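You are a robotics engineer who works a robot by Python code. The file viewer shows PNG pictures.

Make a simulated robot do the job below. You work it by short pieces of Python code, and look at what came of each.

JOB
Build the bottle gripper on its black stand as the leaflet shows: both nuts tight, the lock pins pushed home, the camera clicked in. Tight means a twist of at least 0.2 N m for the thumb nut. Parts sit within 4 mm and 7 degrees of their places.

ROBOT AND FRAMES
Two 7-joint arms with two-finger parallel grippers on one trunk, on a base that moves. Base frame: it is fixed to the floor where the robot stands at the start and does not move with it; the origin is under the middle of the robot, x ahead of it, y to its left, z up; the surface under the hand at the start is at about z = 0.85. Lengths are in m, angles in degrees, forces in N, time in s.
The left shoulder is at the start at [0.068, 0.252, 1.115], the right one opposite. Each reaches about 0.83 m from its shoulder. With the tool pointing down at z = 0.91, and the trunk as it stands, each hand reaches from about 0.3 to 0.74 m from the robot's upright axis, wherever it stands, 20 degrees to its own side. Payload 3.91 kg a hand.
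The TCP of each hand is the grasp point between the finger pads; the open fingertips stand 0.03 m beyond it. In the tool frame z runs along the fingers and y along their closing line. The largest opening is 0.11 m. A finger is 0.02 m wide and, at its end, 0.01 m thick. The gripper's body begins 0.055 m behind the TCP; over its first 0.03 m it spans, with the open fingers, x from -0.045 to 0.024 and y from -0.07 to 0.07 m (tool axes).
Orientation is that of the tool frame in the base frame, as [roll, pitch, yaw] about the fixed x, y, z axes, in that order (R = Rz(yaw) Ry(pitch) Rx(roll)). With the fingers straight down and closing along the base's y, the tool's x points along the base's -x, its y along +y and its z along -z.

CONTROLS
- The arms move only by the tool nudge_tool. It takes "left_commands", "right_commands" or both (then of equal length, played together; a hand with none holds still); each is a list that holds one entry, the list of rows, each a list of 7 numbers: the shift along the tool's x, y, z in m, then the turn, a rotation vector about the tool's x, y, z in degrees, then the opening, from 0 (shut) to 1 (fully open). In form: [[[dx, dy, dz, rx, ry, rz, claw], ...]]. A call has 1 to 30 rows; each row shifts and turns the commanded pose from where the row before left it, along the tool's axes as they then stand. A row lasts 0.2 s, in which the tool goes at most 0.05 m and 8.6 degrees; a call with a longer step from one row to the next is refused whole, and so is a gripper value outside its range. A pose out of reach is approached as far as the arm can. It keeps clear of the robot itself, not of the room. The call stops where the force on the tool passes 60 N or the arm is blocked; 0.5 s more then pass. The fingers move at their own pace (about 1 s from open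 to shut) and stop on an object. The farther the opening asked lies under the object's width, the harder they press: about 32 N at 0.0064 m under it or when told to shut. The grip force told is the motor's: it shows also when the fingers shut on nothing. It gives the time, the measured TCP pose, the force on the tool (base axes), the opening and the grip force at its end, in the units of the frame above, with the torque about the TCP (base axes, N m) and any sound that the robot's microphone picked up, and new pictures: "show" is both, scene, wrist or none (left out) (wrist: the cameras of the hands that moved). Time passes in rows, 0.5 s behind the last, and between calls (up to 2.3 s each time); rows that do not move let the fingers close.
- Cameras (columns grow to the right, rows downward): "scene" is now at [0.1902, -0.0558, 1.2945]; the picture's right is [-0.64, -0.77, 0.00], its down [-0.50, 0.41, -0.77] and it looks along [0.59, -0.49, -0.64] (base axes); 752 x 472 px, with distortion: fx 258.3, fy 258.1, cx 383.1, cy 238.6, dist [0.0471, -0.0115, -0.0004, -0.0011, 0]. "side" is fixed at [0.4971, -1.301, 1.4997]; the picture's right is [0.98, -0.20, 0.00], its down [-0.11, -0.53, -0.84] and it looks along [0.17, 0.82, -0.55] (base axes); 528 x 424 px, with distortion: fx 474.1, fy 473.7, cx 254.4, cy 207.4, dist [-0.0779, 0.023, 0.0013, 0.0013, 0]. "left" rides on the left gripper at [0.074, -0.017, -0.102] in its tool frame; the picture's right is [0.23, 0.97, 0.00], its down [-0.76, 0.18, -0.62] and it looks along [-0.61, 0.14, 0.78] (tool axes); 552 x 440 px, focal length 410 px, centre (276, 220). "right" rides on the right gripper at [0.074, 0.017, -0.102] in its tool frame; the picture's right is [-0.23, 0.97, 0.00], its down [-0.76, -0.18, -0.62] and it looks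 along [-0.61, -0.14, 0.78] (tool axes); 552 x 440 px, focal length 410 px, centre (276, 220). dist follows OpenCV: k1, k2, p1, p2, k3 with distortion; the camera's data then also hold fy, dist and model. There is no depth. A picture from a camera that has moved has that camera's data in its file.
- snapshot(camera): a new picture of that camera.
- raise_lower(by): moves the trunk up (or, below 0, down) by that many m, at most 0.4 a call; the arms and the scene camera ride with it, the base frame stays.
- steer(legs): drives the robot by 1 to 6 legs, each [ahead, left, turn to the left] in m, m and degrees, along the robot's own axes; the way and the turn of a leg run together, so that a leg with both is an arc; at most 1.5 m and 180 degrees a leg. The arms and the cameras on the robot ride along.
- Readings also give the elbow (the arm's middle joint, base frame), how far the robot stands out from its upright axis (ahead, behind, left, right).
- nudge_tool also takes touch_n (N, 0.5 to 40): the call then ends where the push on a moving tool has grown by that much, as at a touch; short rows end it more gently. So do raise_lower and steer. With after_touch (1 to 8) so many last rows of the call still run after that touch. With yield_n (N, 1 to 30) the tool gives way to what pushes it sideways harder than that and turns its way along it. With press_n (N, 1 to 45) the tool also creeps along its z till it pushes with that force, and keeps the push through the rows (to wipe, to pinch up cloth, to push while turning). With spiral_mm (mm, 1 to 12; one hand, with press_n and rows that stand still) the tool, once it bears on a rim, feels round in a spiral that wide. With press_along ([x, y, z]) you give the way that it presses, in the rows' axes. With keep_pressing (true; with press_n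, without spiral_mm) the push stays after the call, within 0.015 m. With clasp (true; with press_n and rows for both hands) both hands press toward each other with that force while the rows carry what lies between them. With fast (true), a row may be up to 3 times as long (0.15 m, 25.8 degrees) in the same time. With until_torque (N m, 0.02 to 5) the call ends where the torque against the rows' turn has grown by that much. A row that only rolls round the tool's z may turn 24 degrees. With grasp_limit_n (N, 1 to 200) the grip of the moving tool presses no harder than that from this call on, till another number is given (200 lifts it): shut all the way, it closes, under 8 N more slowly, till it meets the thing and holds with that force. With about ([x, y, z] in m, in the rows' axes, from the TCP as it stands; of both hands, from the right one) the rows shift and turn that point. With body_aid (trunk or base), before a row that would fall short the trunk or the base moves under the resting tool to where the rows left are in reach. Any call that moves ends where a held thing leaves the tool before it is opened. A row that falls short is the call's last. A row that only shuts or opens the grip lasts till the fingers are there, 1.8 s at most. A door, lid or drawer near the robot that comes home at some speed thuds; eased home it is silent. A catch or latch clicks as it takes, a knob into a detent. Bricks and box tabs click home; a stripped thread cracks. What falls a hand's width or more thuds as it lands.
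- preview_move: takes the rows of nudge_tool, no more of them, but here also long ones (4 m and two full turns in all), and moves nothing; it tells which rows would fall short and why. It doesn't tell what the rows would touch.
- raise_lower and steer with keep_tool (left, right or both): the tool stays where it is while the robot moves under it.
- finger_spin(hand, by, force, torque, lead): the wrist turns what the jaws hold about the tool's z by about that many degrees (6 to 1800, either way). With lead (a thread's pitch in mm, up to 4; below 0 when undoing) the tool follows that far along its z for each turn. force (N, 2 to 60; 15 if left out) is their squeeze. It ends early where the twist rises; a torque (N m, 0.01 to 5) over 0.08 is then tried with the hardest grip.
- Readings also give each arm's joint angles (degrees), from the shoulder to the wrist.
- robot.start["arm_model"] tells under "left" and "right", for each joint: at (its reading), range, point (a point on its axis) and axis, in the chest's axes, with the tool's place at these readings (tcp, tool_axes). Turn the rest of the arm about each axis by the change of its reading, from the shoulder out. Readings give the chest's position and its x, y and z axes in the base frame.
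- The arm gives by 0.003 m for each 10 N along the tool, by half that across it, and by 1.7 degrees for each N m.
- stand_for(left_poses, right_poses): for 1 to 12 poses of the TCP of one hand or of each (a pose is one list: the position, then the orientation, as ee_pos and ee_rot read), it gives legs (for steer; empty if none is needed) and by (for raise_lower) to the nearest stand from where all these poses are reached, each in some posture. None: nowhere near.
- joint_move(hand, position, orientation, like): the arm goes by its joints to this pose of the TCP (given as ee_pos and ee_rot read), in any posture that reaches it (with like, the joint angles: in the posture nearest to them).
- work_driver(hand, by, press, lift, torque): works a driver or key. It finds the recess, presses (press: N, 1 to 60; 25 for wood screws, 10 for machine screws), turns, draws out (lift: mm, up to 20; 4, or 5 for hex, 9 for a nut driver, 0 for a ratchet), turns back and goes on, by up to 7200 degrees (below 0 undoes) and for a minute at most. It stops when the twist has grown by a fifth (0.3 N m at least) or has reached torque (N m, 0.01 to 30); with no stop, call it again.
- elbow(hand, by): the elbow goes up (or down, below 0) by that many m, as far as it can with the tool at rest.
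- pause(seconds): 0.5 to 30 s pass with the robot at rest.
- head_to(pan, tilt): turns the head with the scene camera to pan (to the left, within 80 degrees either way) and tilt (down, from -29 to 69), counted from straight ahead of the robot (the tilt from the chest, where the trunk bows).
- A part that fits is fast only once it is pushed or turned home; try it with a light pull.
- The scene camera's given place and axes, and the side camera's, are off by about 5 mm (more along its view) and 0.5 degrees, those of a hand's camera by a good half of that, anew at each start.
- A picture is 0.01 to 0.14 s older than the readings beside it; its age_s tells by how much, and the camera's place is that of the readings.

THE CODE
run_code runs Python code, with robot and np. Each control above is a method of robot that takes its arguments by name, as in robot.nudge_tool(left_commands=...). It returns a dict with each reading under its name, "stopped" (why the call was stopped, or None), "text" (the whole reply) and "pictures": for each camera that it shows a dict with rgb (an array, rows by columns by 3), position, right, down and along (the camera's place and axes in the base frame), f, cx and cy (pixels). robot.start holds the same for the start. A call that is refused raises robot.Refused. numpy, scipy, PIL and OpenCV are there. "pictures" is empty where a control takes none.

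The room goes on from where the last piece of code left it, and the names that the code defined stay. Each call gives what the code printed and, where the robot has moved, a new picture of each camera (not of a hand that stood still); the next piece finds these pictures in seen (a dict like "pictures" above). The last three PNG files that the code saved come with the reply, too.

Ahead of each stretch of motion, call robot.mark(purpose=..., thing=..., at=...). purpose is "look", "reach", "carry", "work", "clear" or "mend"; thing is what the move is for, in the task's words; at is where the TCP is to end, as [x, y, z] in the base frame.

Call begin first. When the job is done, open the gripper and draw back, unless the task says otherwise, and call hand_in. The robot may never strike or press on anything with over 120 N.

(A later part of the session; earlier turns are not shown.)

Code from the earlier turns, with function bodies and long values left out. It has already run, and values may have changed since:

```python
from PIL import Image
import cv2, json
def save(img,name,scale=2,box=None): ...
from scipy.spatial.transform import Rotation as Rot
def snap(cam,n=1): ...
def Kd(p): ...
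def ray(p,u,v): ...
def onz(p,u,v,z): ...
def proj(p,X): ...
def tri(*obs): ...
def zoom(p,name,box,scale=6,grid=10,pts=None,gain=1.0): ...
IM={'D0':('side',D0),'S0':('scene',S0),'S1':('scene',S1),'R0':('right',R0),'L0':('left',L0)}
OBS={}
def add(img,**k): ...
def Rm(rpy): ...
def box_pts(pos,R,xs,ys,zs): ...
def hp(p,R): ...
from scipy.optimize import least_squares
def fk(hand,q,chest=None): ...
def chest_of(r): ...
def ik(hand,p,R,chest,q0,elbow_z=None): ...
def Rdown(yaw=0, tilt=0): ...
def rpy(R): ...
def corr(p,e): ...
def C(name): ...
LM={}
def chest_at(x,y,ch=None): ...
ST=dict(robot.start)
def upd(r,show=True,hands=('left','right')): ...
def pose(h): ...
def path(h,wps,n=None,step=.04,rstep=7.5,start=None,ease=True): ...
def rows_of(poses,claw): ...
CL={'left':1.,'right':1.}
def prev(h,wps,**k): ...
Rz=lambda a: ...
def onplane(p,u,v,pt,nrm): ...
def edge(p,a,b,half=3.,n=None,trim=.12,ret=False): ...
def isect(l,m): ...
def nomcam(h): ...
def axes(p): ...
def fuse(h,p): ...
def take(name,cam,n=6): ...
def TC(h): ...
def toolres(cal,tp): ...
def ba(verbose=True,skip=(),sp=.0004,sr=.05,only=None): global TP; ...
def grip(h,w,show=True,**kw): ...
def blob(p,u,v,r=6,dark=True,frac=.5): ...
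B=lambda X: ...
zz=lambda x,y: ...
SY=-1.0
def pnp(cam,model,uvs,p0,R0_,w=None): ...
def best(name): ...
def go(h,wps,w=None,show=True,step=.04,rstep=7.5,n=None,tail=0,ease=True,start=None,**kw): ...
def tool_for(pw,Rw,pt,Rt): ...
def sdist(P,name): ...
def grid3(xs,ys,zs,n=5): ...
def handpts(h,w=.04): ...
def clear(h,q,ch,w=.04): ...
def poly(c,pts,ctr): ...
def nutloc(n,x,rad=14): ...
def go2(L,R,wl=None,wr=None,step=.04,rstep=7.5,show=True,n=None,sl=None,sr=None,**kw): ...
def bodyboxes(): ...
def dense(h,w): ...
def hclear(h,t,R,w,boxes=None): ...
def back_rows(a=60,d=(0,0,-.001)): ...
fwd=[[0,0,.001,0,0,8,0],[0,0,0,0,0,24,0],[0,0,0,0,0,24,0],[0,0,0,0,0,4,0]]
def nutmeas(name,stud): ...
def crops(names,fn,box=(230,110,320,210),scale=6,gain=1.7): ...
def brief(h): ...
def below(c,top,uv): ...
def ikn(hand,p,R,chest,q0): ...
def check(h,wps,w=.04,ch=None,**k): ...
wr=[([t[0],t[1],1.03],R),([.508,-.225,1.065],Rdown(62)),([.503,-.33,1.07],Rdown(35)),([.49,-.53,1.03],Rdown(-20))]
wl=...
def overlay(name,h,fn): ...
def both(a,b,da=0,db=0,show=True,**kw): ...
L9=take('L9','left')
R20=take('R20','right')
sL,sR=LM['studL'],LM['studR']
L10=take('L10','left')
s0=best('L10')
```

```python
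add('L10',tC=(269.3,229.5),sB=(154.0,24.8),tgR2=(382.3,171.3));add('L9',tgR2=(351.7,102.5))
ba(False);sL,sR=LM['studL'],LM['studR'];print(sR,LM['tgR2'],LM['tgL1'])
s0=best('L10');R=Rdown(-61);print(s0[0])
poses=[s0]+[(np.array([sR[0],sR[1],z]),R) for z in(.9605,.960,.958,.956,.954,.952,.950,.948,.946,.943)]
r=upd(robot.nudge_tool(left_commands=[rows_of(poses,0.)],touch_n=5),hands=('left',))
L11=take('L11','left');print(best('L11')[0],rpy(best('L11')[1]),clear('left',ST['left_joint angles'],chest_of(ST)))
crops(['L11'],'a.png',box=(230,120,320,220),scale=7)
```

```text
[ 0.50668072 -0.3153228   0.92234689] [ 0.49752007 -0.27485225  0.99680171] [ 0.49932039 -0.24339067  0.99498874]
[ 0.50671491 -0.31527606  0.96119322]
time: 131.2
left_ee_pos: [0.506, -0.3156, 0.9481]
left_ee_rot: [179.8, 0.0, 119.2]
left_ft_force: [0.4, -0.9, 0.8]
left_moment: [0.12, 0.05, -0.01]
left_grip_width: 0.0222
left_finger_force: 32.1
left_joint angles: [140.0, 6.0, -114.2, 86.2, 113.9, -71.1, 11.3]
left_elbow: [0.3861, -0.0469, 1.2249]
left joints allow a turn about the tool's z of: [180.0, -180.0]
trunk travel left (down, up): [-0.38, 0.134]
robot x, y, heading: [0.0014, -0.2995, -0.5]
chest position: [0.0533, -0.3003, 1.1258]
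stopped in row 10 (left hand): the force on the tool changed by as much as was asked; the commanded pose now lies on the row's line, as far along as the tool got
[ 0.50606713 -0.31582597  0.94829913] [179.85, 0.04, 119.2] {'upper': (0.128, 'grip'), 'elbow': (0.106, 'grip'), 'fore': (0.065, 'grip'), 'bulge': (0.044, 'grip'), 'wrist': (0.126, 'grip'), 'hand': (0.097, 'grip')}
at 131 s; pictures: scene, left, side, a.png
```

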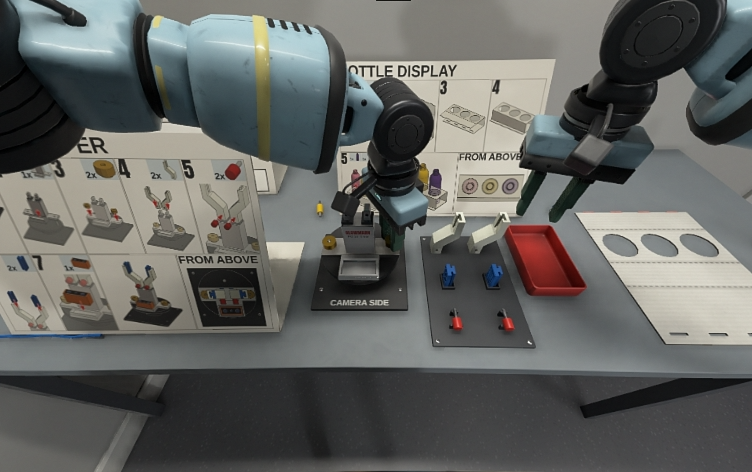

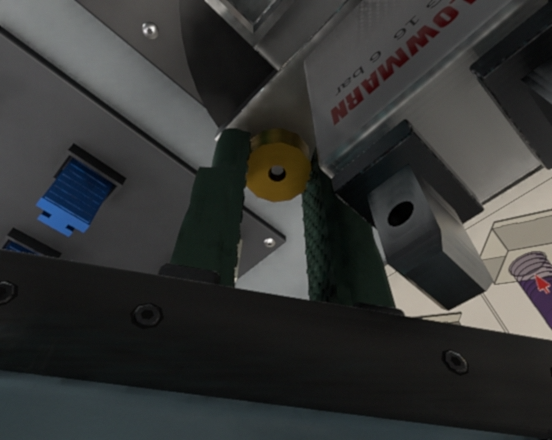

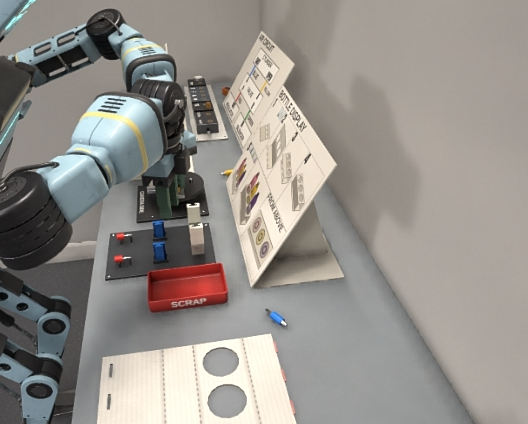

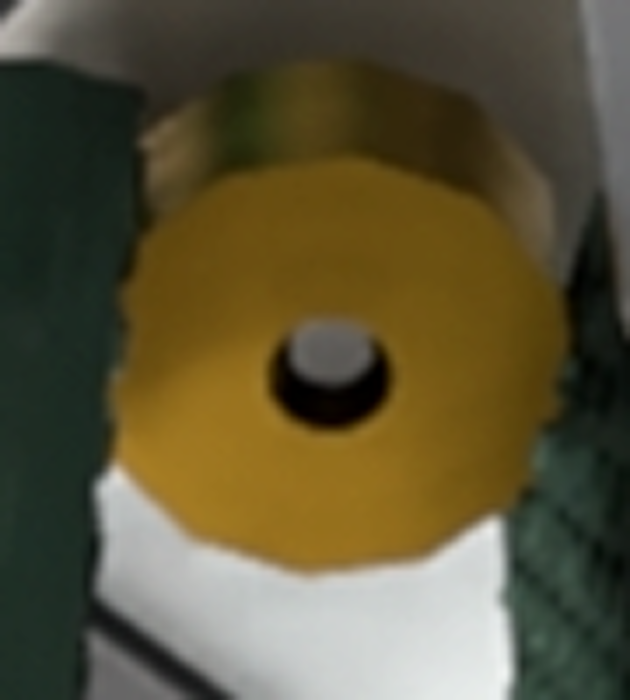

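```python
robot.mark(purpose="work",thing="second thumb nut",at=[float(sR[0]),float(sR[1]),.942])
r=upd(robot.nudge_tool(left_commands=[[[0,0,0,0,0,7.5,0]]*8],press_n=3,until_torque=.2),False);brief('left')
names=[]
if r['stopped'] is None:
  rows=back_rows(60,(0,0,.0035))+fwd+back_rows()+fwd+back_rows()
  for k in range(6):
    r=upd(robot.nudge_tool(left_commands=[rows],until_torque=.15),False);brief('left');print(ST['left_elbow'])
    n='Ln%d'%k;take(n,'left');names.append(n)
    F=np.array(ST['left_ft_force'])
    if r['stopped'] or abs(ST['left_moment'][2])>.08 or np.linalg.norm(F)>9: break
    rows=(fwd+back_rows())*3
crops(names,'a.png',box=(240,130,315,220),scale=4)
```

```text
133.2 [0.5059, -0.3157, 0.9479] [180.0, 0.0, 59.1] F [-2.8, 4.0, 1.6] M [-0.01, 0.01, 0.0] 0.0222 32.7 None []
141.5 [0.5073, -0.3159, 0.9425] [179.8, 0.1, 118.9] F [-0.2, 0.3, -0.6] M [-0.06, 0.0, -0.02] 0.0222 32.0 None []
[0.3964, -0.0368, 1.2055]
149.9 [0.5065, -0.3161, 0.9434] [179.8, 0.1, 119.1] F [-0.4, 0.3, -0.2] M [0.02, -0.03, 0.01] 0.0222 31.9 None []
[0.3939, -0.0367, 1.2058]
158.4 [0.5058, -0.3161, 0.9431] [179.9, 0.1, 119.1] F [0.8, 0.4, 0.6] M [-0.01, -0.03, 0.02] 0.0222 31.9 None []
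[0.398, -0.0393, 1.2075]
166.8 [0.5073, -0.3172, 0.9433] [179.9, -0.1, 119.0] F [0.5, 0.4, 0.2] M [0.0, -0.05, 0.05] 0.0222 31.5 None []
[0.394, -0.0371, 1.204]
175.2 [0.5073, -0.3171, 0.9435] [-179.9, 0.4, 119.1] F [-1.3, -0.4, 0.6] M [0.01, 0.01, 0.03] 0.0222 31.9 None []
[0.397, -0.0383, 1.2043]
183.8 [0.5071, -0.3168, 0.9429] [179.9, 0.2, 119.0] F [-1.4, -0.8, 0.6] M [0.0, 0.05, 0.0] 0.0222 32.2 None []
[0.3974, -0.0358, 1.2021]
at 184 s; pictures: scene, left, side, a.png
```

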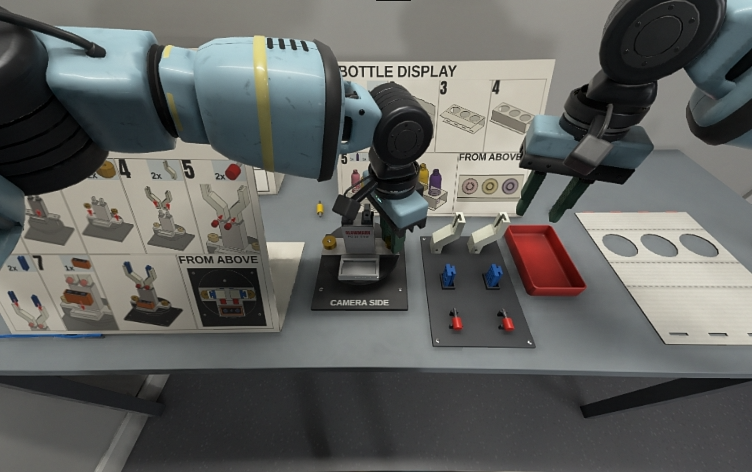

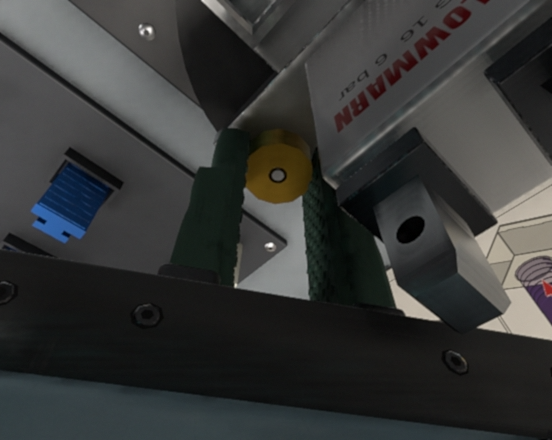

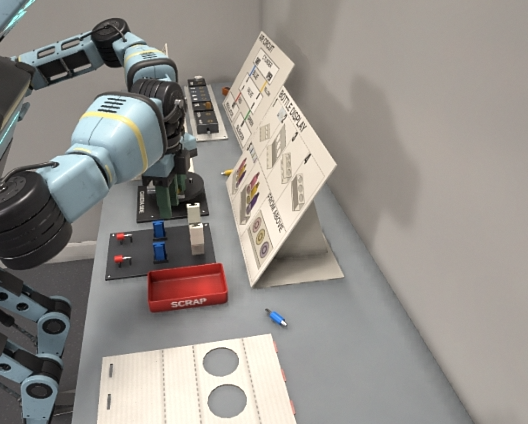

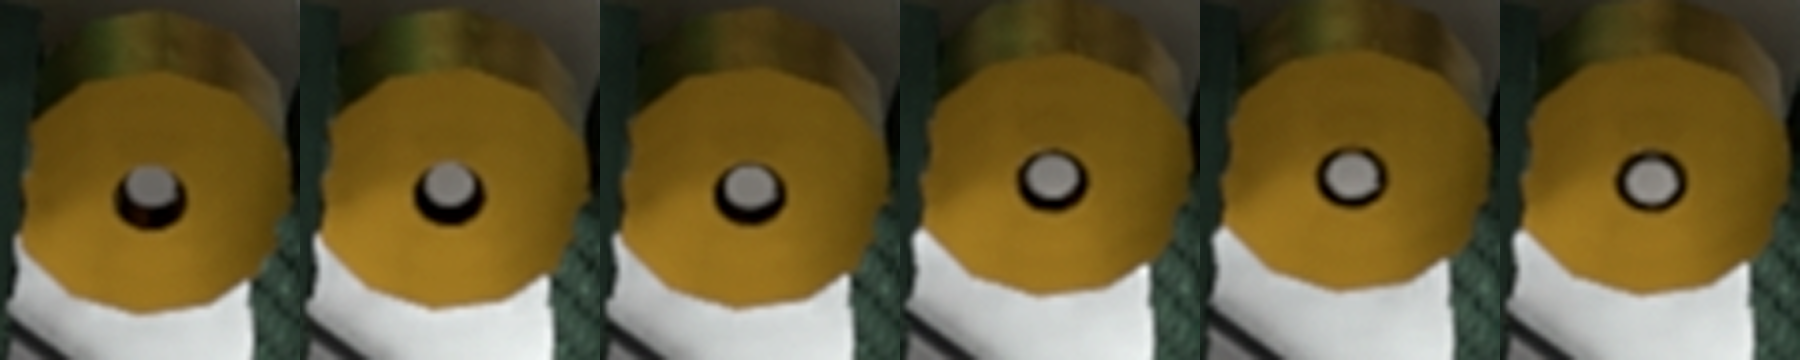

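```python
for rows in [fwd+back_rows(60,(0,0,0))+(fwd+back_rows())*2,(fwd+back_rows())*2]:
    r=upd(robot.nudge_tool(left_commands=[rows],until_torque=.15),False);brief('left')
    if r['stopped']: break
slow=[[0,0,.001,0,0,6,0]]+[[0,0,0,0,0,6,0]]*9
k=0
while not r['stopped'] and k<4:
    r=upd(robot.nudge_tool(left_commands=[slow+back_rows()],until_torque=.12),False);brief('left');k+=1
take('Lt0','left');crops(['Lt0'],'a.png',box=(200,100,360,230),scale=6)
```

```text
192.2 [0.507, -0.3159, 0.9439] [180.0, 0.4, 119.0] F [1.1, 0.2, -0.3] M [0.0, -0.01, 0.03] 0.0222 32.6 None []
197.8 [0.507, -0.317, 0.9411] [179.7, 0.2, 118.8] F [-0.8, -0.8, 1.0] M [-0.04, 0.04, -0.01] 0.0239 31.7 None []
201.9 [0.5068, -0.3159, 0.9413] [-180.0, 0.4, 118.9] F [-1.6, -0.3, -0.6] M [0.0, -0.05, 0.07] 0.0224 32.2 None []
203.1 [0.5067, -0.3161, 0.9412] [179.9, 0.1, 104.0] F [0.6, -0.2, -0.4] M [-0.03, 0.02, -0.1] 0.0225 31.8 stopped in row 4 (left hand): the torque grew by the amount asked; the commanded pose is now the measured one []
at 203 s; pictures: scene, left, side, a.png
```

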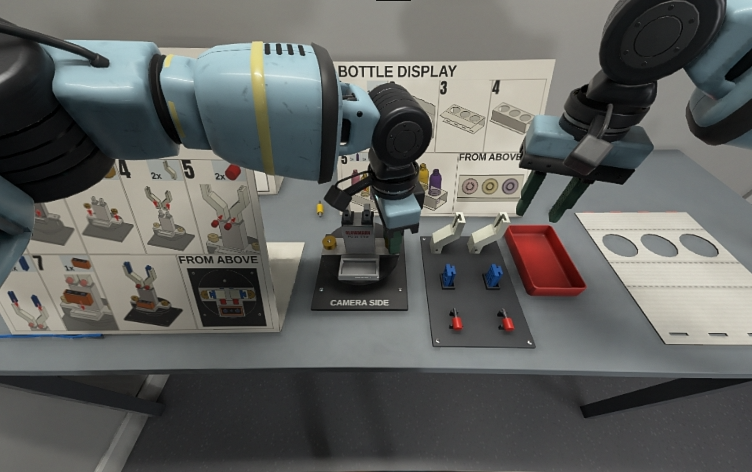

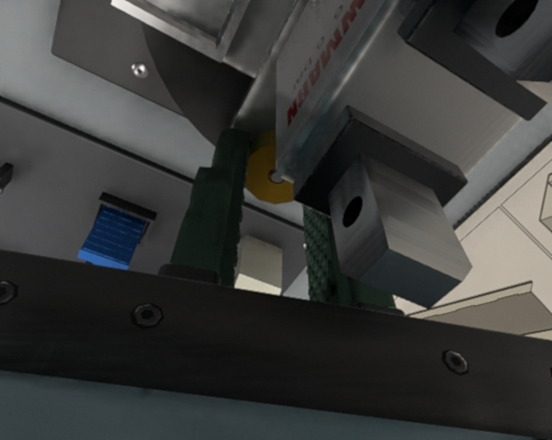

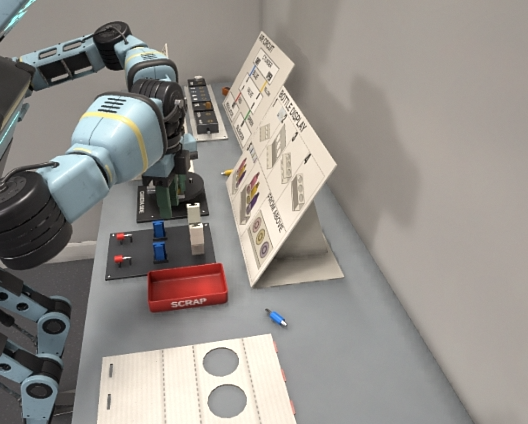

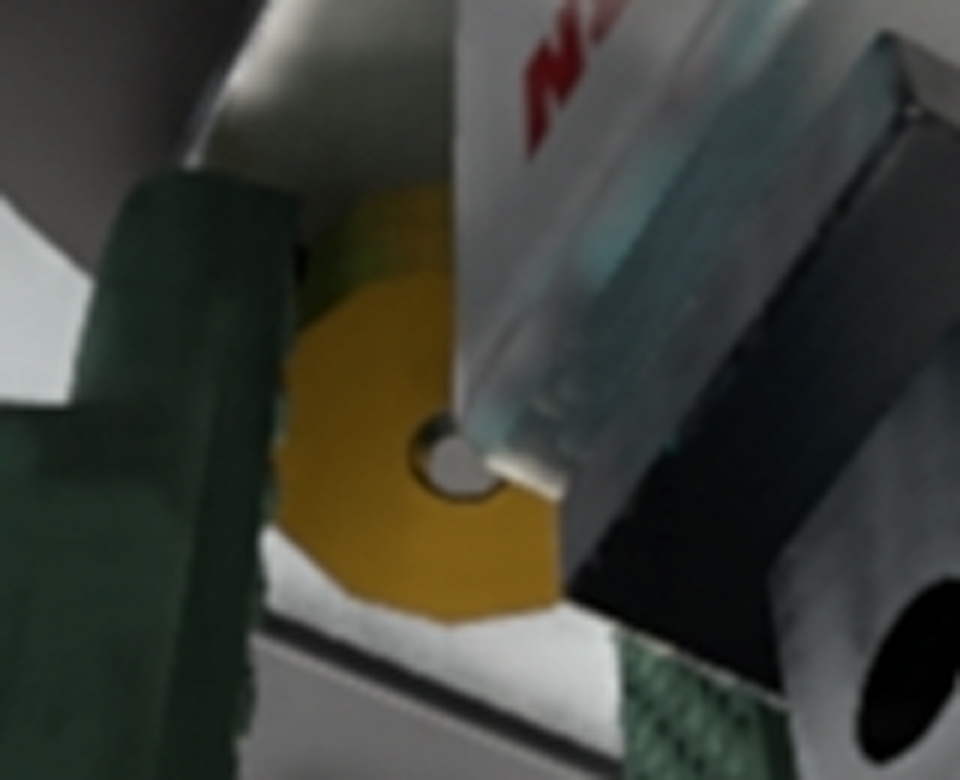

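```python
a=4
for k in range(6):
    r=upd(robot.nudge_tool(left_commands=[[[0,0,0,0,0,a/3,0]]*3]),False);brief('left')
    m=ST['left_moment'][2]
    if m>.33 or r['stopped']: break
    a=float(np.clip((.37-m)/.035,1.5,5))
take('Lt1','left');crops(['Lt0','Lt1'],'a.png',box=(220,100,340,230),scale=6)
```

```text
204.0 [0.5067, -0.3161, 0.9412] [180.0, 0.0, 100.8] F [-2.5, -0.3, 0.7] M [-0.14, -0.04, 0.17] 0.0224 31.7 None []
204.9 [0.5067, -0.3161, 0.9412] [-180.0, 0.1, 96.0] F [-3.5, 0.9, 0.4] M [-0.04, 0.11, 0.38] 0.0224 31.8 None []
at 205 s; pictures: scene, left, side, a.png
```

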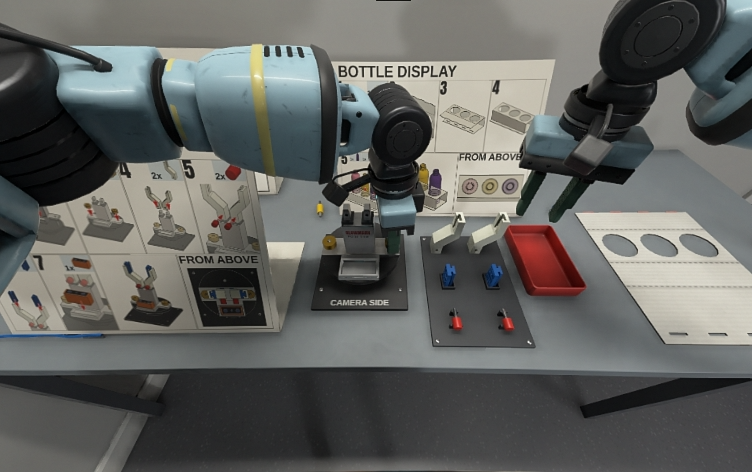

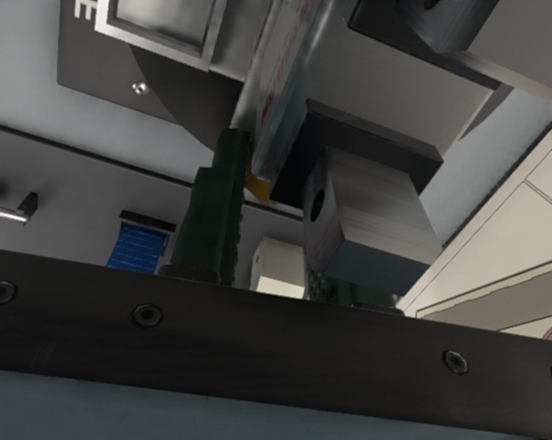

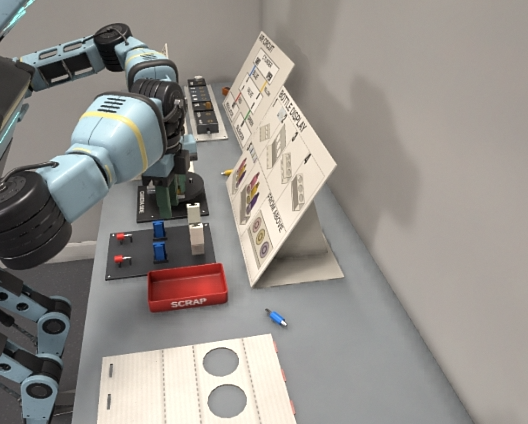

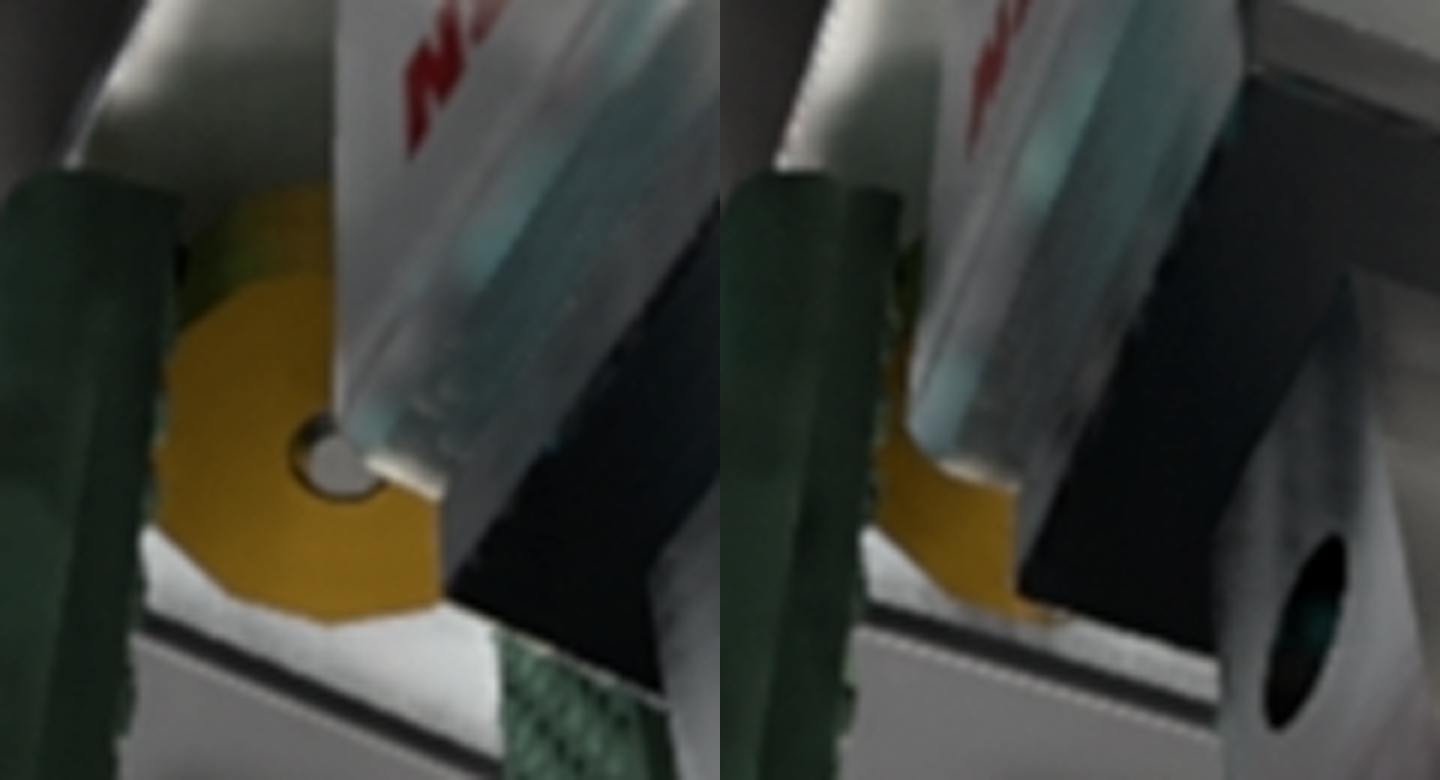

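```python
add('R20',f1OF=(476.8,58.7),f1IF=(506.8,43.2),f1IB=(521.0,93.7),f1OB=(492.0,107.5))
add('S2',f1OF=(422.5,314.5),f1IF=(412.4,314.5),f1IB=(411.4,296.4),f1OB=(421.0,296.5))
add('D0',f1OF=(185.8,207.2),f1IF=(185.7,203.3),f1IB=(199.2,202.5),f1OB=(199.4,206.3))
ba(only=['f1OF','f1IF','f1IB','f1OB','f1h','f2h'])
robot.mark(purpose="clear",thing="second thumb nut",at=[.55,0.0,1.19])
r=grip('left',.034,False);brief('left')
t,R=pose('left')
wl=[([t[0],t[1],1.05],R),([.508,-.28,1.145],Rdown(-72)),([.515,-.18,1.19],Rdown(-58)),([.55,0.0,1.19],Rdown(-30))]
wr=[([.535,-.44,1.02],Rdown(-75)),([.542,-.418,.99],Rdown(-91))]
check('left',wl);check('right',wr,w=.05);prev('right',wr);print(len(path('left',wl)),len(path('right',wr)))
robot.mark(purpose="reach",thing="first gripper finger",at=[.542,-.418,.91])
CL['right']=.052/.11
r=both(rows_of(path('left',wl),CL['left']),rows_of(path('right',wr),CL['right'])+[[0]*6+[CL['right']]],db=7)
R21=take('R21','right')
zoom(R21,'a.png',(150,0,420,260),6,grid=20,gain=1.1,pts=proj(C('R21'),[LM[k] for k in('f1OF','f1IF','f1IB','f1OB','tC','f1h','f2h')]))
```

```text
tool [ 0.1  0.3 -0.1 -0.   0.1  0.2  0.4 -0.1 -0.2 -0.3 -0.   0.1  0.1 -0.1
  0.2  0.  -0.1  0.   0.1 -0.6 -0.2 -0.3  0.  -0.1 -0.1 -0.3  0.4  0.1] [  9.57  30.15   0.92  23.32  25.31 -64.  ]
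D0 {'studL': (0.1, 1.0)} [ 0.  0. -0.] [-0. -0.  0.]
R20 {} [ 0.  -0.2 -0. ] [0.02 0.   0.  ]
L10 {} [-0.1  0.2  0.2] [-0.01 -0.    0.01]
scene [-0.9 -2.1  3.7] [ 0.33 -0.3   0.39] sd [0.9 1.  0.9]
side [ 3.1  1.3 -2.8] [-0.22 -0.29  0.09] sd [2.7 2.4 1.7]
left [-0.2 -0.6 -2.5] [ 0.31  0.03 -0.41] sd [0.2 0.4 0.7]
right [ 0.3  2.6 -0.1] [-0.13  0.12  0.11] sd [0.2 0.3 0.6]
f1h [ 0.527  -0.4085  0.867 ] [0.6 0.5 1.1]
f2h [ 0.5257 -0.4866  0.867 ] [0.7 0.4 1.4]
f1OF [ 0.5253 -0.4472  0.9478] [0.6 0.4 1.2]
f1IF [ 0.5257 -0.4345  0.948 ] [0.6 0.5 1.3]
f1IB [ 0.5532 -0.4342  0.9467] [0.7 0.5 1.2]
f1OB [ 0.5529 -0.4473  0.9463] [0.7 0.4 1.2]
205.8 [0.5069, -0.3161, 0.9417] [-179.9, 0.0, 95.3] F [-0.1, -0.7, 0.3] M [0.02, -0.01, 0.01] 0.0343 0.1 None []
[ 146.2   40.9  -87.6   74.   105.6 -115.     7.6] 0 [0.314 0.145 1.243] {'upper': (0.064, 'grip', (0.507, -0.316, 0.96)), 'elbow': (0.042, 'grip', (0.507, -0.316, 0.96)), 'fore': (0.031, 'grip', (0.507, -0.316, 0.96)), 'bulge': (0.019, 'grip', (0.507, -0.316, 0.96)), 'wrist': (0.127, 'grip', (0.507, -0.316, 0.96)), 'hand': (0.046, 'grip', (0.519, -0.148, 1.19))}
[124.5  26.5 -87.5  89.7  95.3 -95.2 154. ] 0 [ 0.377 -0.677  1.15 ] {'upper': (0.322, 'disp', (0.542, -0.418, 0.99)), 'elbow': (0.3, 'disp', (0.542, -0.418, 0.99)), 'fore': (0.198, 'disp', (0.542, -0.418, 0.99)), 'bulge': (0.205, 'disp', (0.542, -0.418, 0.99)), 'wrist': (0.165, 'disp', (0.542, -0.418, 0.99)), 'hand': (0.101, 'disp', (0.542, -0.418, 0.99))}
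11 right hand would fall short: row 7, 8, 9, 10, 11 (row 7: the arm would meet the other arm; short by 0.005 m and 3.0 degrees; another posture of the arm reaches the last pose; with body_aid the robot looks for a place from which the rows are in reach)
16 12
time: 209.9
left_ee_pos: [0.5492, 0.0006, 1.1927]
left_ee_rot: [-179.8, 0.2, 149.7]
left_ft_force: [0.6, -0.1, 1.2]
left_moment: [-0.02, 0.03, 0.0]
left_grip_width: 0.0343
left_finger_force: 0.0
left_joint angles: [156.8, 40.3, -105.3, 74.1, 115.2, -107.3, 4.1]
left_elbow: [0.2943, 0.1459, 1.2759]
right_ee_pos: [0.5406, -0.4173, 0.989]
right_ee_rot: [-179.9, 0.1, 88.9]
right_ft_force: [0.5, -0.4, 0.2]
right_moment: [0.01, -0.01, 0.04]
right_grip_width: 0.0524
right_finger_force: 0.1
right_joint angles: [129.7, 26.4, -94.6, 90.1, 99.8, -90.4, 153.9]
right_elbow: [0.3725, -0.6753, 1.1721]
left joints allow a turn about the tool's z of: [180.0, -170.0]
right joints allow a turn about the tool's z of: [20.0, -320.0]
trunk travel left (down, up): [-0.38, 0.134]
robot x, y, heading: [0.0013, -0.2995, -0.5]
chest position: [0.0543, -0.3009, 1.1247]
at 210 s; pictures: scene, right, left, side, a.png
```

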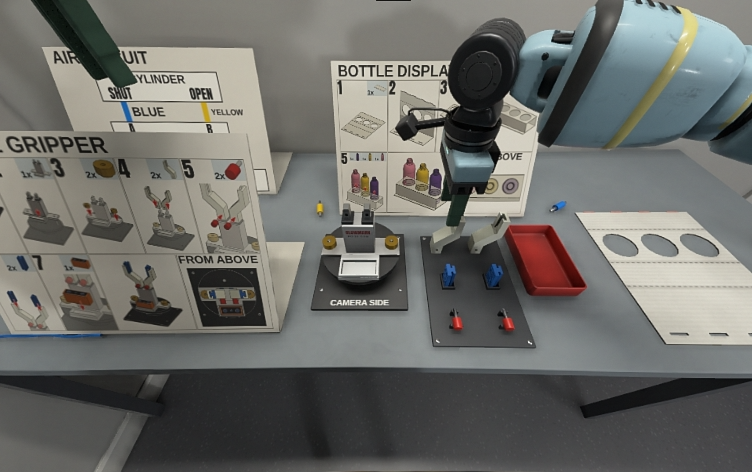

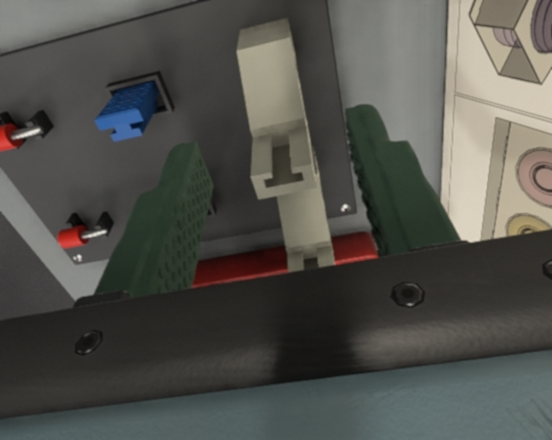

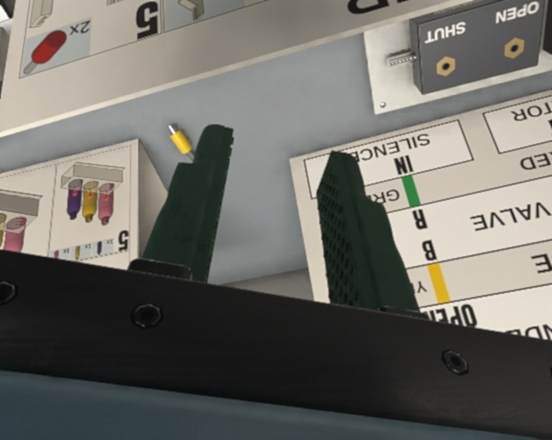

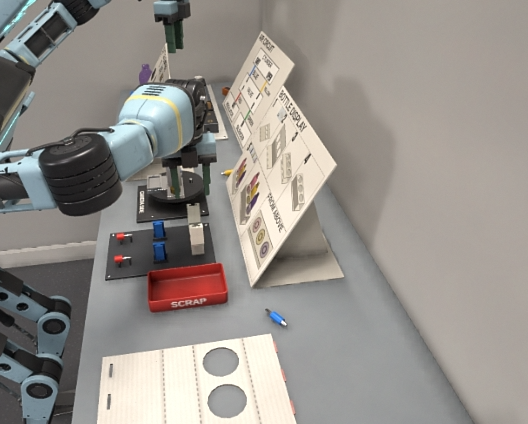

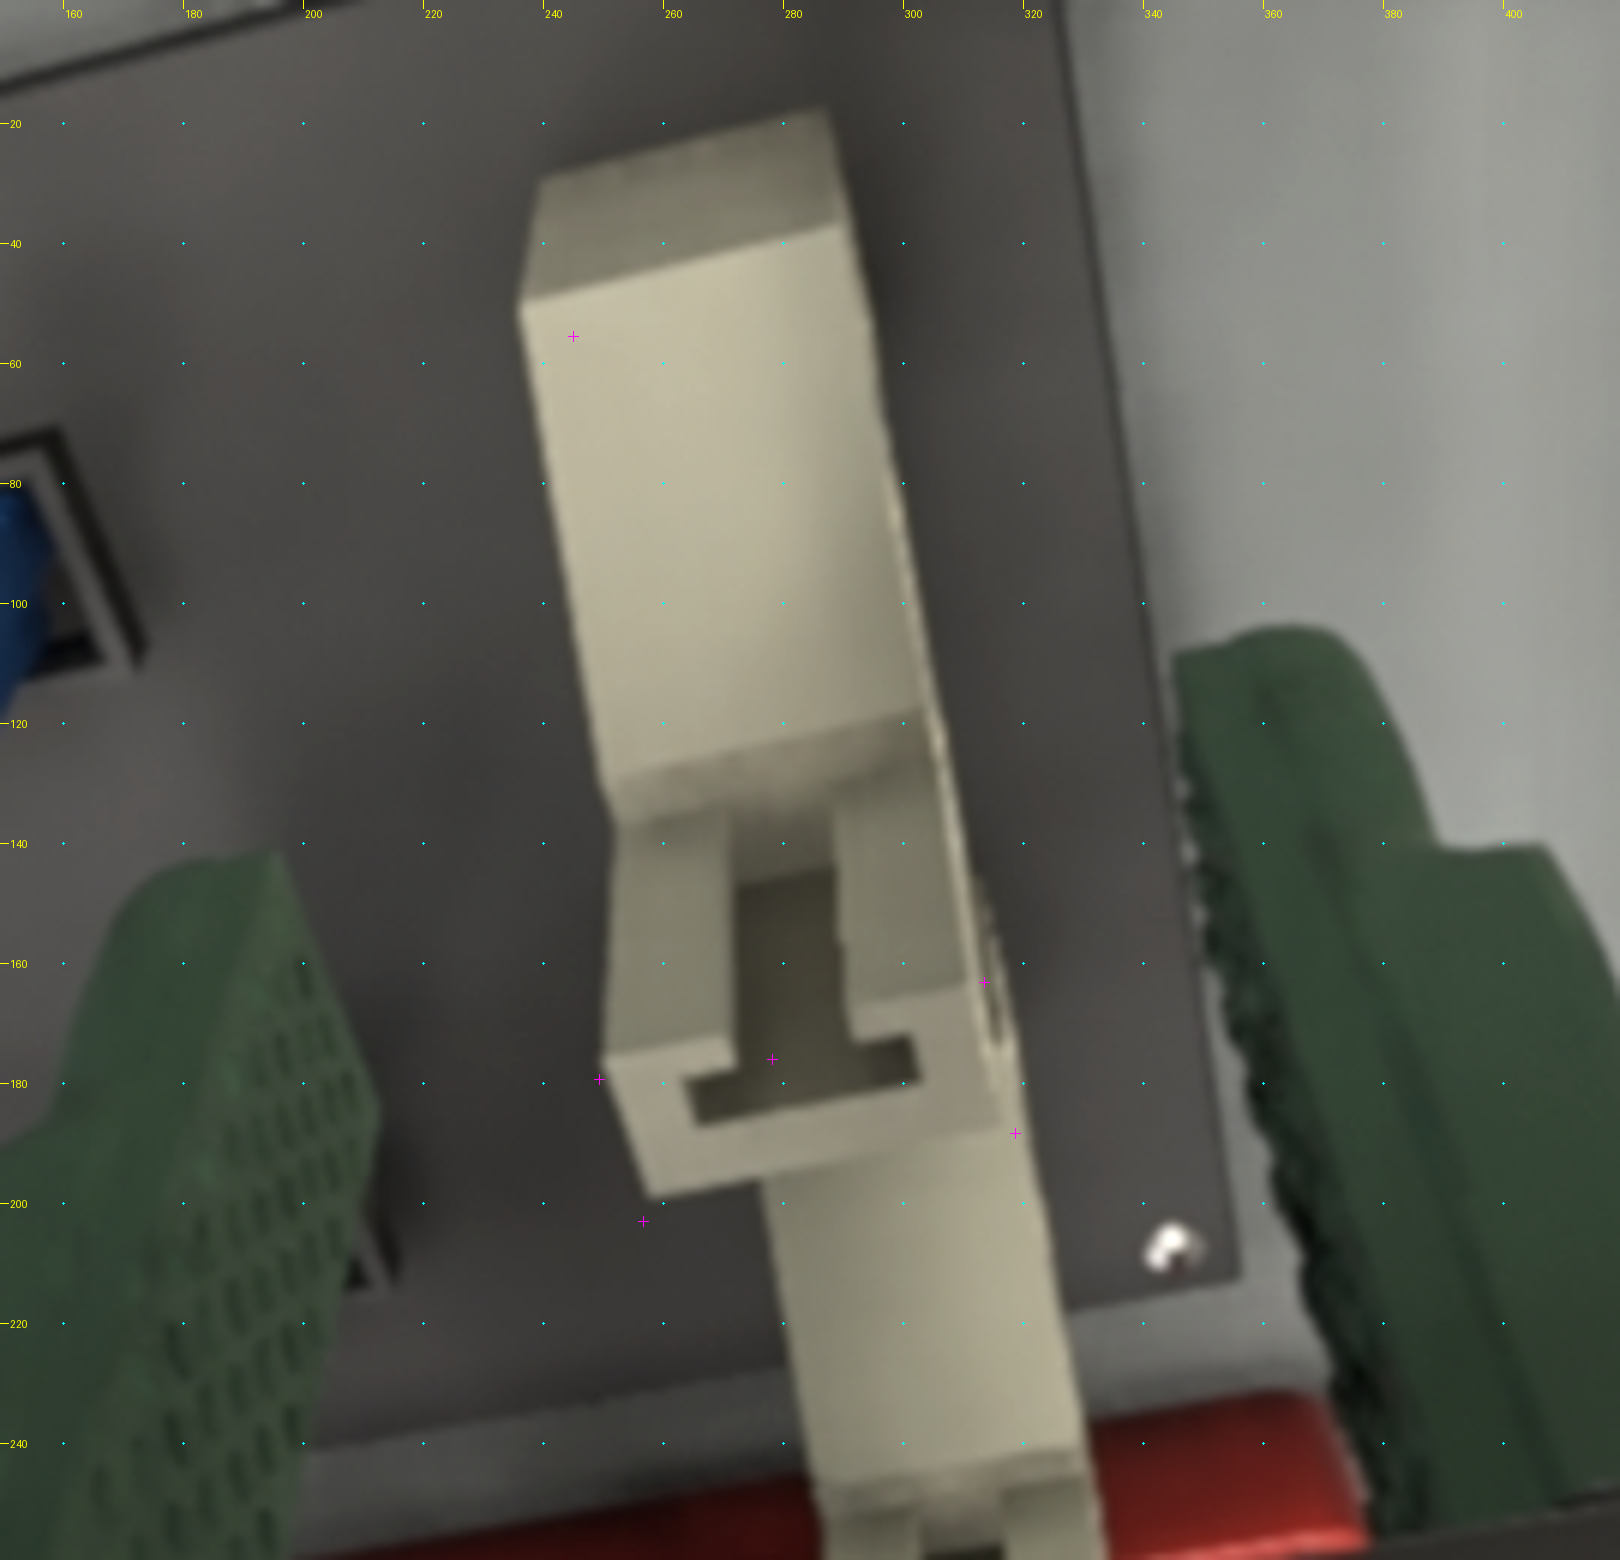

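```python
for k in['f1OF','f1IF','f1IB','f1OB']: OBS.pop(k,None)
add('R21',tD=(345.2,207.5));ba(False)
FN=['W','b','h1','s1','h2','s2','H','s3','h3','h4','hz']
FP=dict(zip(FN,np.array([26,10,28,20,60,25.5,91,38,58,25,11])*1e-3))
def fpt(k,P=None):
    P=P or FP
    if k[0]=='h': yz=(0,P['hz'])
    else: yz={'1':(P['b'],0),'2':(P['b'],P['h1']),'3':(-P['s1'],P['h2']),'4':(-P['s2'],P['h2']),'5':(-P['s2'],P['H']),'6':(-P['s3'],P['H']),'7':(-P['s3'],P['h3']),'8':(-P['b'],P['h4']),'9':(-P['b'],0)}[k[0]]
    return np.array([P['W']/2*(-1 if k[1]=='f' else 1),*yz])
FO=[('R21',0,{'1f':(239.5,29.5),'1b':(287.2,17.2),'2f':(236.0,50.3),'2b':(290.8,36.5),'3f':(249.7,130.0),'3b':(303.7,117.0),'4f':(252.0,137.5),'5f':(249.8,175.8),'5b':(310.8,163.3),'6f':(257.8,199.3),'6b':(316.7,187.3)}),
('R20',1,{'1f':(376.5,39.8),'2f':(385.0,56.3),'2b':(402.2,93.7),'9f':(349.0,55.5),'8f':(352.7,67.8),'7f':(318.0,107.5),'4f':(339.2,104.2),'3f':(347,99.5),'3b':(367,135.8),'hf':(363.8,53.9)}),
('R20',0,{'7f':(449.7,31.7),'4f':(481.8,23.7),'3f':(490.7,18.3),'6f':(477.2,59.0),'5f':(506.5,43.7),'5b':(520.6,93.4),'6b':(492.3,107.0)}),
('R0',0,{'9f':(317.3,207.3),'1f':(333.7,205.3),'2f':(335.1,222.6),'2b':(339.0,239.5),'8f':(317.7,220.2),'7f':(295.3,238.8),'hf':(325.5,212.2)}),
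('R0',1,{'9f':(251.7,218.6),'1f':(268.4,216.4),'2f':(266.2,234.6),'2b':(271.6,250.6),'hf':(259.5,223.5)}),
('S2',0,{'hf':(392.1,335.9)}),('S2',1,{'hf':(441.9,336.3)}),('S1',0,{'hf':(733.8,428.5)}),('S0',0,{'hf':(408.1,247.5)})]
def fitF():
    global FP,FPOS
    cams={n:C(n) for n,_,_ in FO}
    def f(x,rep=False):
        P=dict(zip(FN,x[:11]));e=[]
        for n,i,o in FO:
            t=np.r_[x[11+3*i:13+3*i],x[17]];R=Rz(SY+x[13+3*i]*1e3)
            d=proj(cams[n],[t+R@fpt(k,P) for k in o])-np.array(list(o.values()));e.append(d.ravel())
            if rep: print(n,i,d.round(1).tolist())
        return np.r_[np.concatenate(e),x[13]*500,x[16]*500]
    s=least_squares(f,np.r_[list(FP.values()),.54,-.409,0,.539,-.487,0,.856],x_scale=1e-3,loss='soft_l1',f_scale=.7);f(s.x,True)
    FP=dict(zip(FN,s.x[:11]));print({k:round(float(v*1e3),1) for k,v in FP.items()},s.x[11:].round(5))
    FPOS=[np.r_[s.x[11:13],s.x[17]],np.r_[s.x[14:16],s.x[17]]]
fitF()
for uv in[(265.7,187.5),(303.3,179.8),(263,179.2),(301.3,171.5),(270.2,172.2),(290.3,167.8)]: print((Rz(SY).T@(onz(C('R21'),*uv,FPOS[0][2]+FP['H'])-FPOS[0])*1e3).round(1))
print(best('R21')[0])
```

```text
R21 0 [[1.2, 1.7], [0.7, 1.9], [0.3, -0.4], [-1.1, 0.0], [0.3, -0.5], [0.8, 0.4], [1.1, 2.2], [0.2, -0.2], [0.6, -0.3], [-0.0, -0.1], [-0.0, 0.5]]
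R20 1 [[-1.3, 0.1], [1.4, -0.4], [0.3, -0.3], [-1.1, 0.6], [0.7, 0.1], [-1.4, 0.2], [-0.9, 0.2], [0.3, -0.1], [-0.5, 0.3], [0.8, -0.3]]
R20 0 [[-2.8, 0.9], [-2.5, 0.3], [-0.0, -0.8], [1.4, -0.9], [1.5, -1.5], [0.3, -1.3], [1.0, -1.2]]
R0 0 [[-0.8, -0.0], [-0.7, -0.9], [1.2, -0.1], [0.2, 0.4], [0.5, -0.4], [-0.7, 0.2], [0.2, -0.2]]
R0 1 [[0.3, 0.1], [-0.6, -0.3], [1.2, -0.3], [0.7, 0.5], [0.1, 0.1]]
S2 0 [[0.3, 0.1]]
S2 1 [[-0.1, -0.2]]
S1 0 [[0.2, 0.4]]
S0 0 [[0.5, 0.0]]
{'W': 26.1, 'b': 9.6, 'h1': 33.1, 's1': 19.4, 'h2': 59.8, 's2': 24.9, 'H': 91.4, 's3': 37.5, 'h3': 49.0, 'h4': 23.3, 'hz': 11.7} [ 5.3966e-01 -4.0875e-01  9.0000e-05  5.3884e-01 -4.8640e-01 -5.0000e-04
  8.5539e-01]
[ -8.1 -32.3  91.4]
[  8.3 -32.1  91.4]
[ -8.2 -27.9  91.4]
[  8.3 -27.9  91.4]
[ -4.4 -25.2  91.4]
[  4.2 -25.1  91.4]
[ 0.5408842  -0.41713802  0.98913116]
at 210 s; pictures: none, as the robot has not moved
```

```python
def fitF():
    global FP,FPOS,FROT
    cams={n:C(n) for n,_,_ in FO}
    def tr(x,i): return x[11+6*i:14+6*i],Rz(SY)@Rot.from_rotvec(x[14+6*i:17+6*i]*10).as_matrix()
    def f(x,rep=False):
        P=dict(zip(FN,x[:11]));e=[]
        for n,i,o in FO:
            t,R=tr(x,i)
            d=proj(cams[n],[t+R@fpt(k,P) for k in o])-np.array(list(o.values()));e.append(d.ravel())
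            if rep: print(n,i,d.round(1).tolist())
        return np.r_[np.concatenate(e),(x[13]-x[19])*2000,x[15]*1000,x[21]*1000]
    s=least_squares(f,np.r_[list(FP.values()),.54,-.409,.856,0,0,0,.539,-.487,.856,0,0,0],x_scale=1e-3,loss='soft_l1',f_scale=.7);f(s.x,True)
    FP=dict(zip(FN,s.x[:11]));print({k:round(float(v*1e3),1) for k,v in FP.items()})
    FPOS=[tr(s.x,i)[0] for i in(0,1)];FROT=[tr(s.x,i)[1] for i in(0,1)]
    for i in(0,1): print(FPOS[i].round(4),rpy(FROT[i]))
fitF()
def tolocal(c,uv,t,R,axis,val):
    o,w=ray(c,*uv);o=R.T@(o-t);w=R.T@w;return o+w*(val-o[axis])/w[axis]
for uv in[(265.7,187.5),(303.3,179.8),(263,179.2),(301.3,171.5),(270.2,172.2),(290.3,167.8)]: print((tolocal(C('R21'),uv,FPOS[0],FROT[0],2,FP['H'])*1e3).round(1))
```

```text
R21 0 [[0.3, 0.3], [0.1, -0.0], [0.2, 0.3], [-1.3, 0.3], [0.3, -0.4], [0.9, 0.1], [0.7, 0.4], [0.6, 0.5], [0.9, 0.2], [0.6, 0.1], [0.4, 0.3]]
R20 1 [[-0.2, -0.3], [-0.0, -0.2], [-0.5, -0.3], [-0.4, 0.3], [-0.2, 0.4], [0.2, -0.1], [0.2, -0.3], [-0.1, 0.3], [-0.4, 0.6], [0.8, -0.4]]
R20 0 [[-0.1, -0.0], [-0.4, -0.7], [0.4, -0.7], [-0.2, -0.4], [0.5, -0.9], [-0.0, -0.9], [-0.0, -1.0]]
R0 0 [[-0.0, 0.1], [0.3, -0.5], [0.9, -0.2], [0.1, 0.4], [0.4, -0.4], [0.5, 0.3], [0.6, -0.1]]
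R0 1 [[0.6, 0.2], [-0.2, 0.0], [0.5, -0.4], [0.3, 0.4], [0.1, 0.2]]
S2 0 [[-0.0, -0.0]]
S2 1 [[-0.1, -0.1]]
S1 0 [[0.0, 0.2]]
S0 0 [[0.4, 0.0]]
{'W': 26.2, 'b': 9.7, 'h1': 31.9, 's1': 17.7, 'h2': 60.1, 's2': 22.3, 'H': 91.7, 's3': 35.0, 'h3': 50.0, 'h4': 22.9, 'hz': 11.3}
[ 0.5397 -0.4077  0.8562] [2.5, -0.1, -0.44]
[ 0.5387 -0.4857  0.8562] [2.37, -0.07, -0.86]
[ -8.3 -29.5  91.7]
[  8.1 -29.5  91.7]
[ -8.3 -25.   91.7]
[  8.1 -25.1  91.7]
[ -4.5 -22.3  91.7]
[  4.1 -22.2  91.7]
at 210 s; pictures: none, as the robot has not moved
```

```python
GF=np.array([0,-.007,.050])
def fgrasp(i): return FPOS[i]+FROT[i]@GF,FROT[i]@Rdown(-90)
g=fgrasp(0)
r=go('right',[(g[0]+FROT[0]@[0,0,.055],g[1]),g],start='R21',w=.044,step=.03,tail=1,show=False);brief('right')
R22=take('R22','right');print(g[0],best('R22')[0],rpy(g[1]))
KEY=['1f','1b','2f','2b','3f','3b','4f','4b','5f','5b','6f','6b']
zoom(R22,'a.png',(180,50,380,300),6,grid=20,gain=1.1,pts=proj(C('R22'),[FPOS[0]+FROT[0]@fpt(k) for k in KEY]))
```

```text
211.1 [0.54, -0.4154, 0.9054] [179.9, -2.7, 89.8] F [-0.2, 0.7, -0.1] M [-0.03, -0.01, -0.02] 0.0444 0.1 None []
[ 0.53952973 -0.41684223  0.90588069] [ 0.54028593 -0.41556981  0.90615591] [179.9, -2.5, 89.56]
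at 211 s; pictures: scene, right, side, a.png
```

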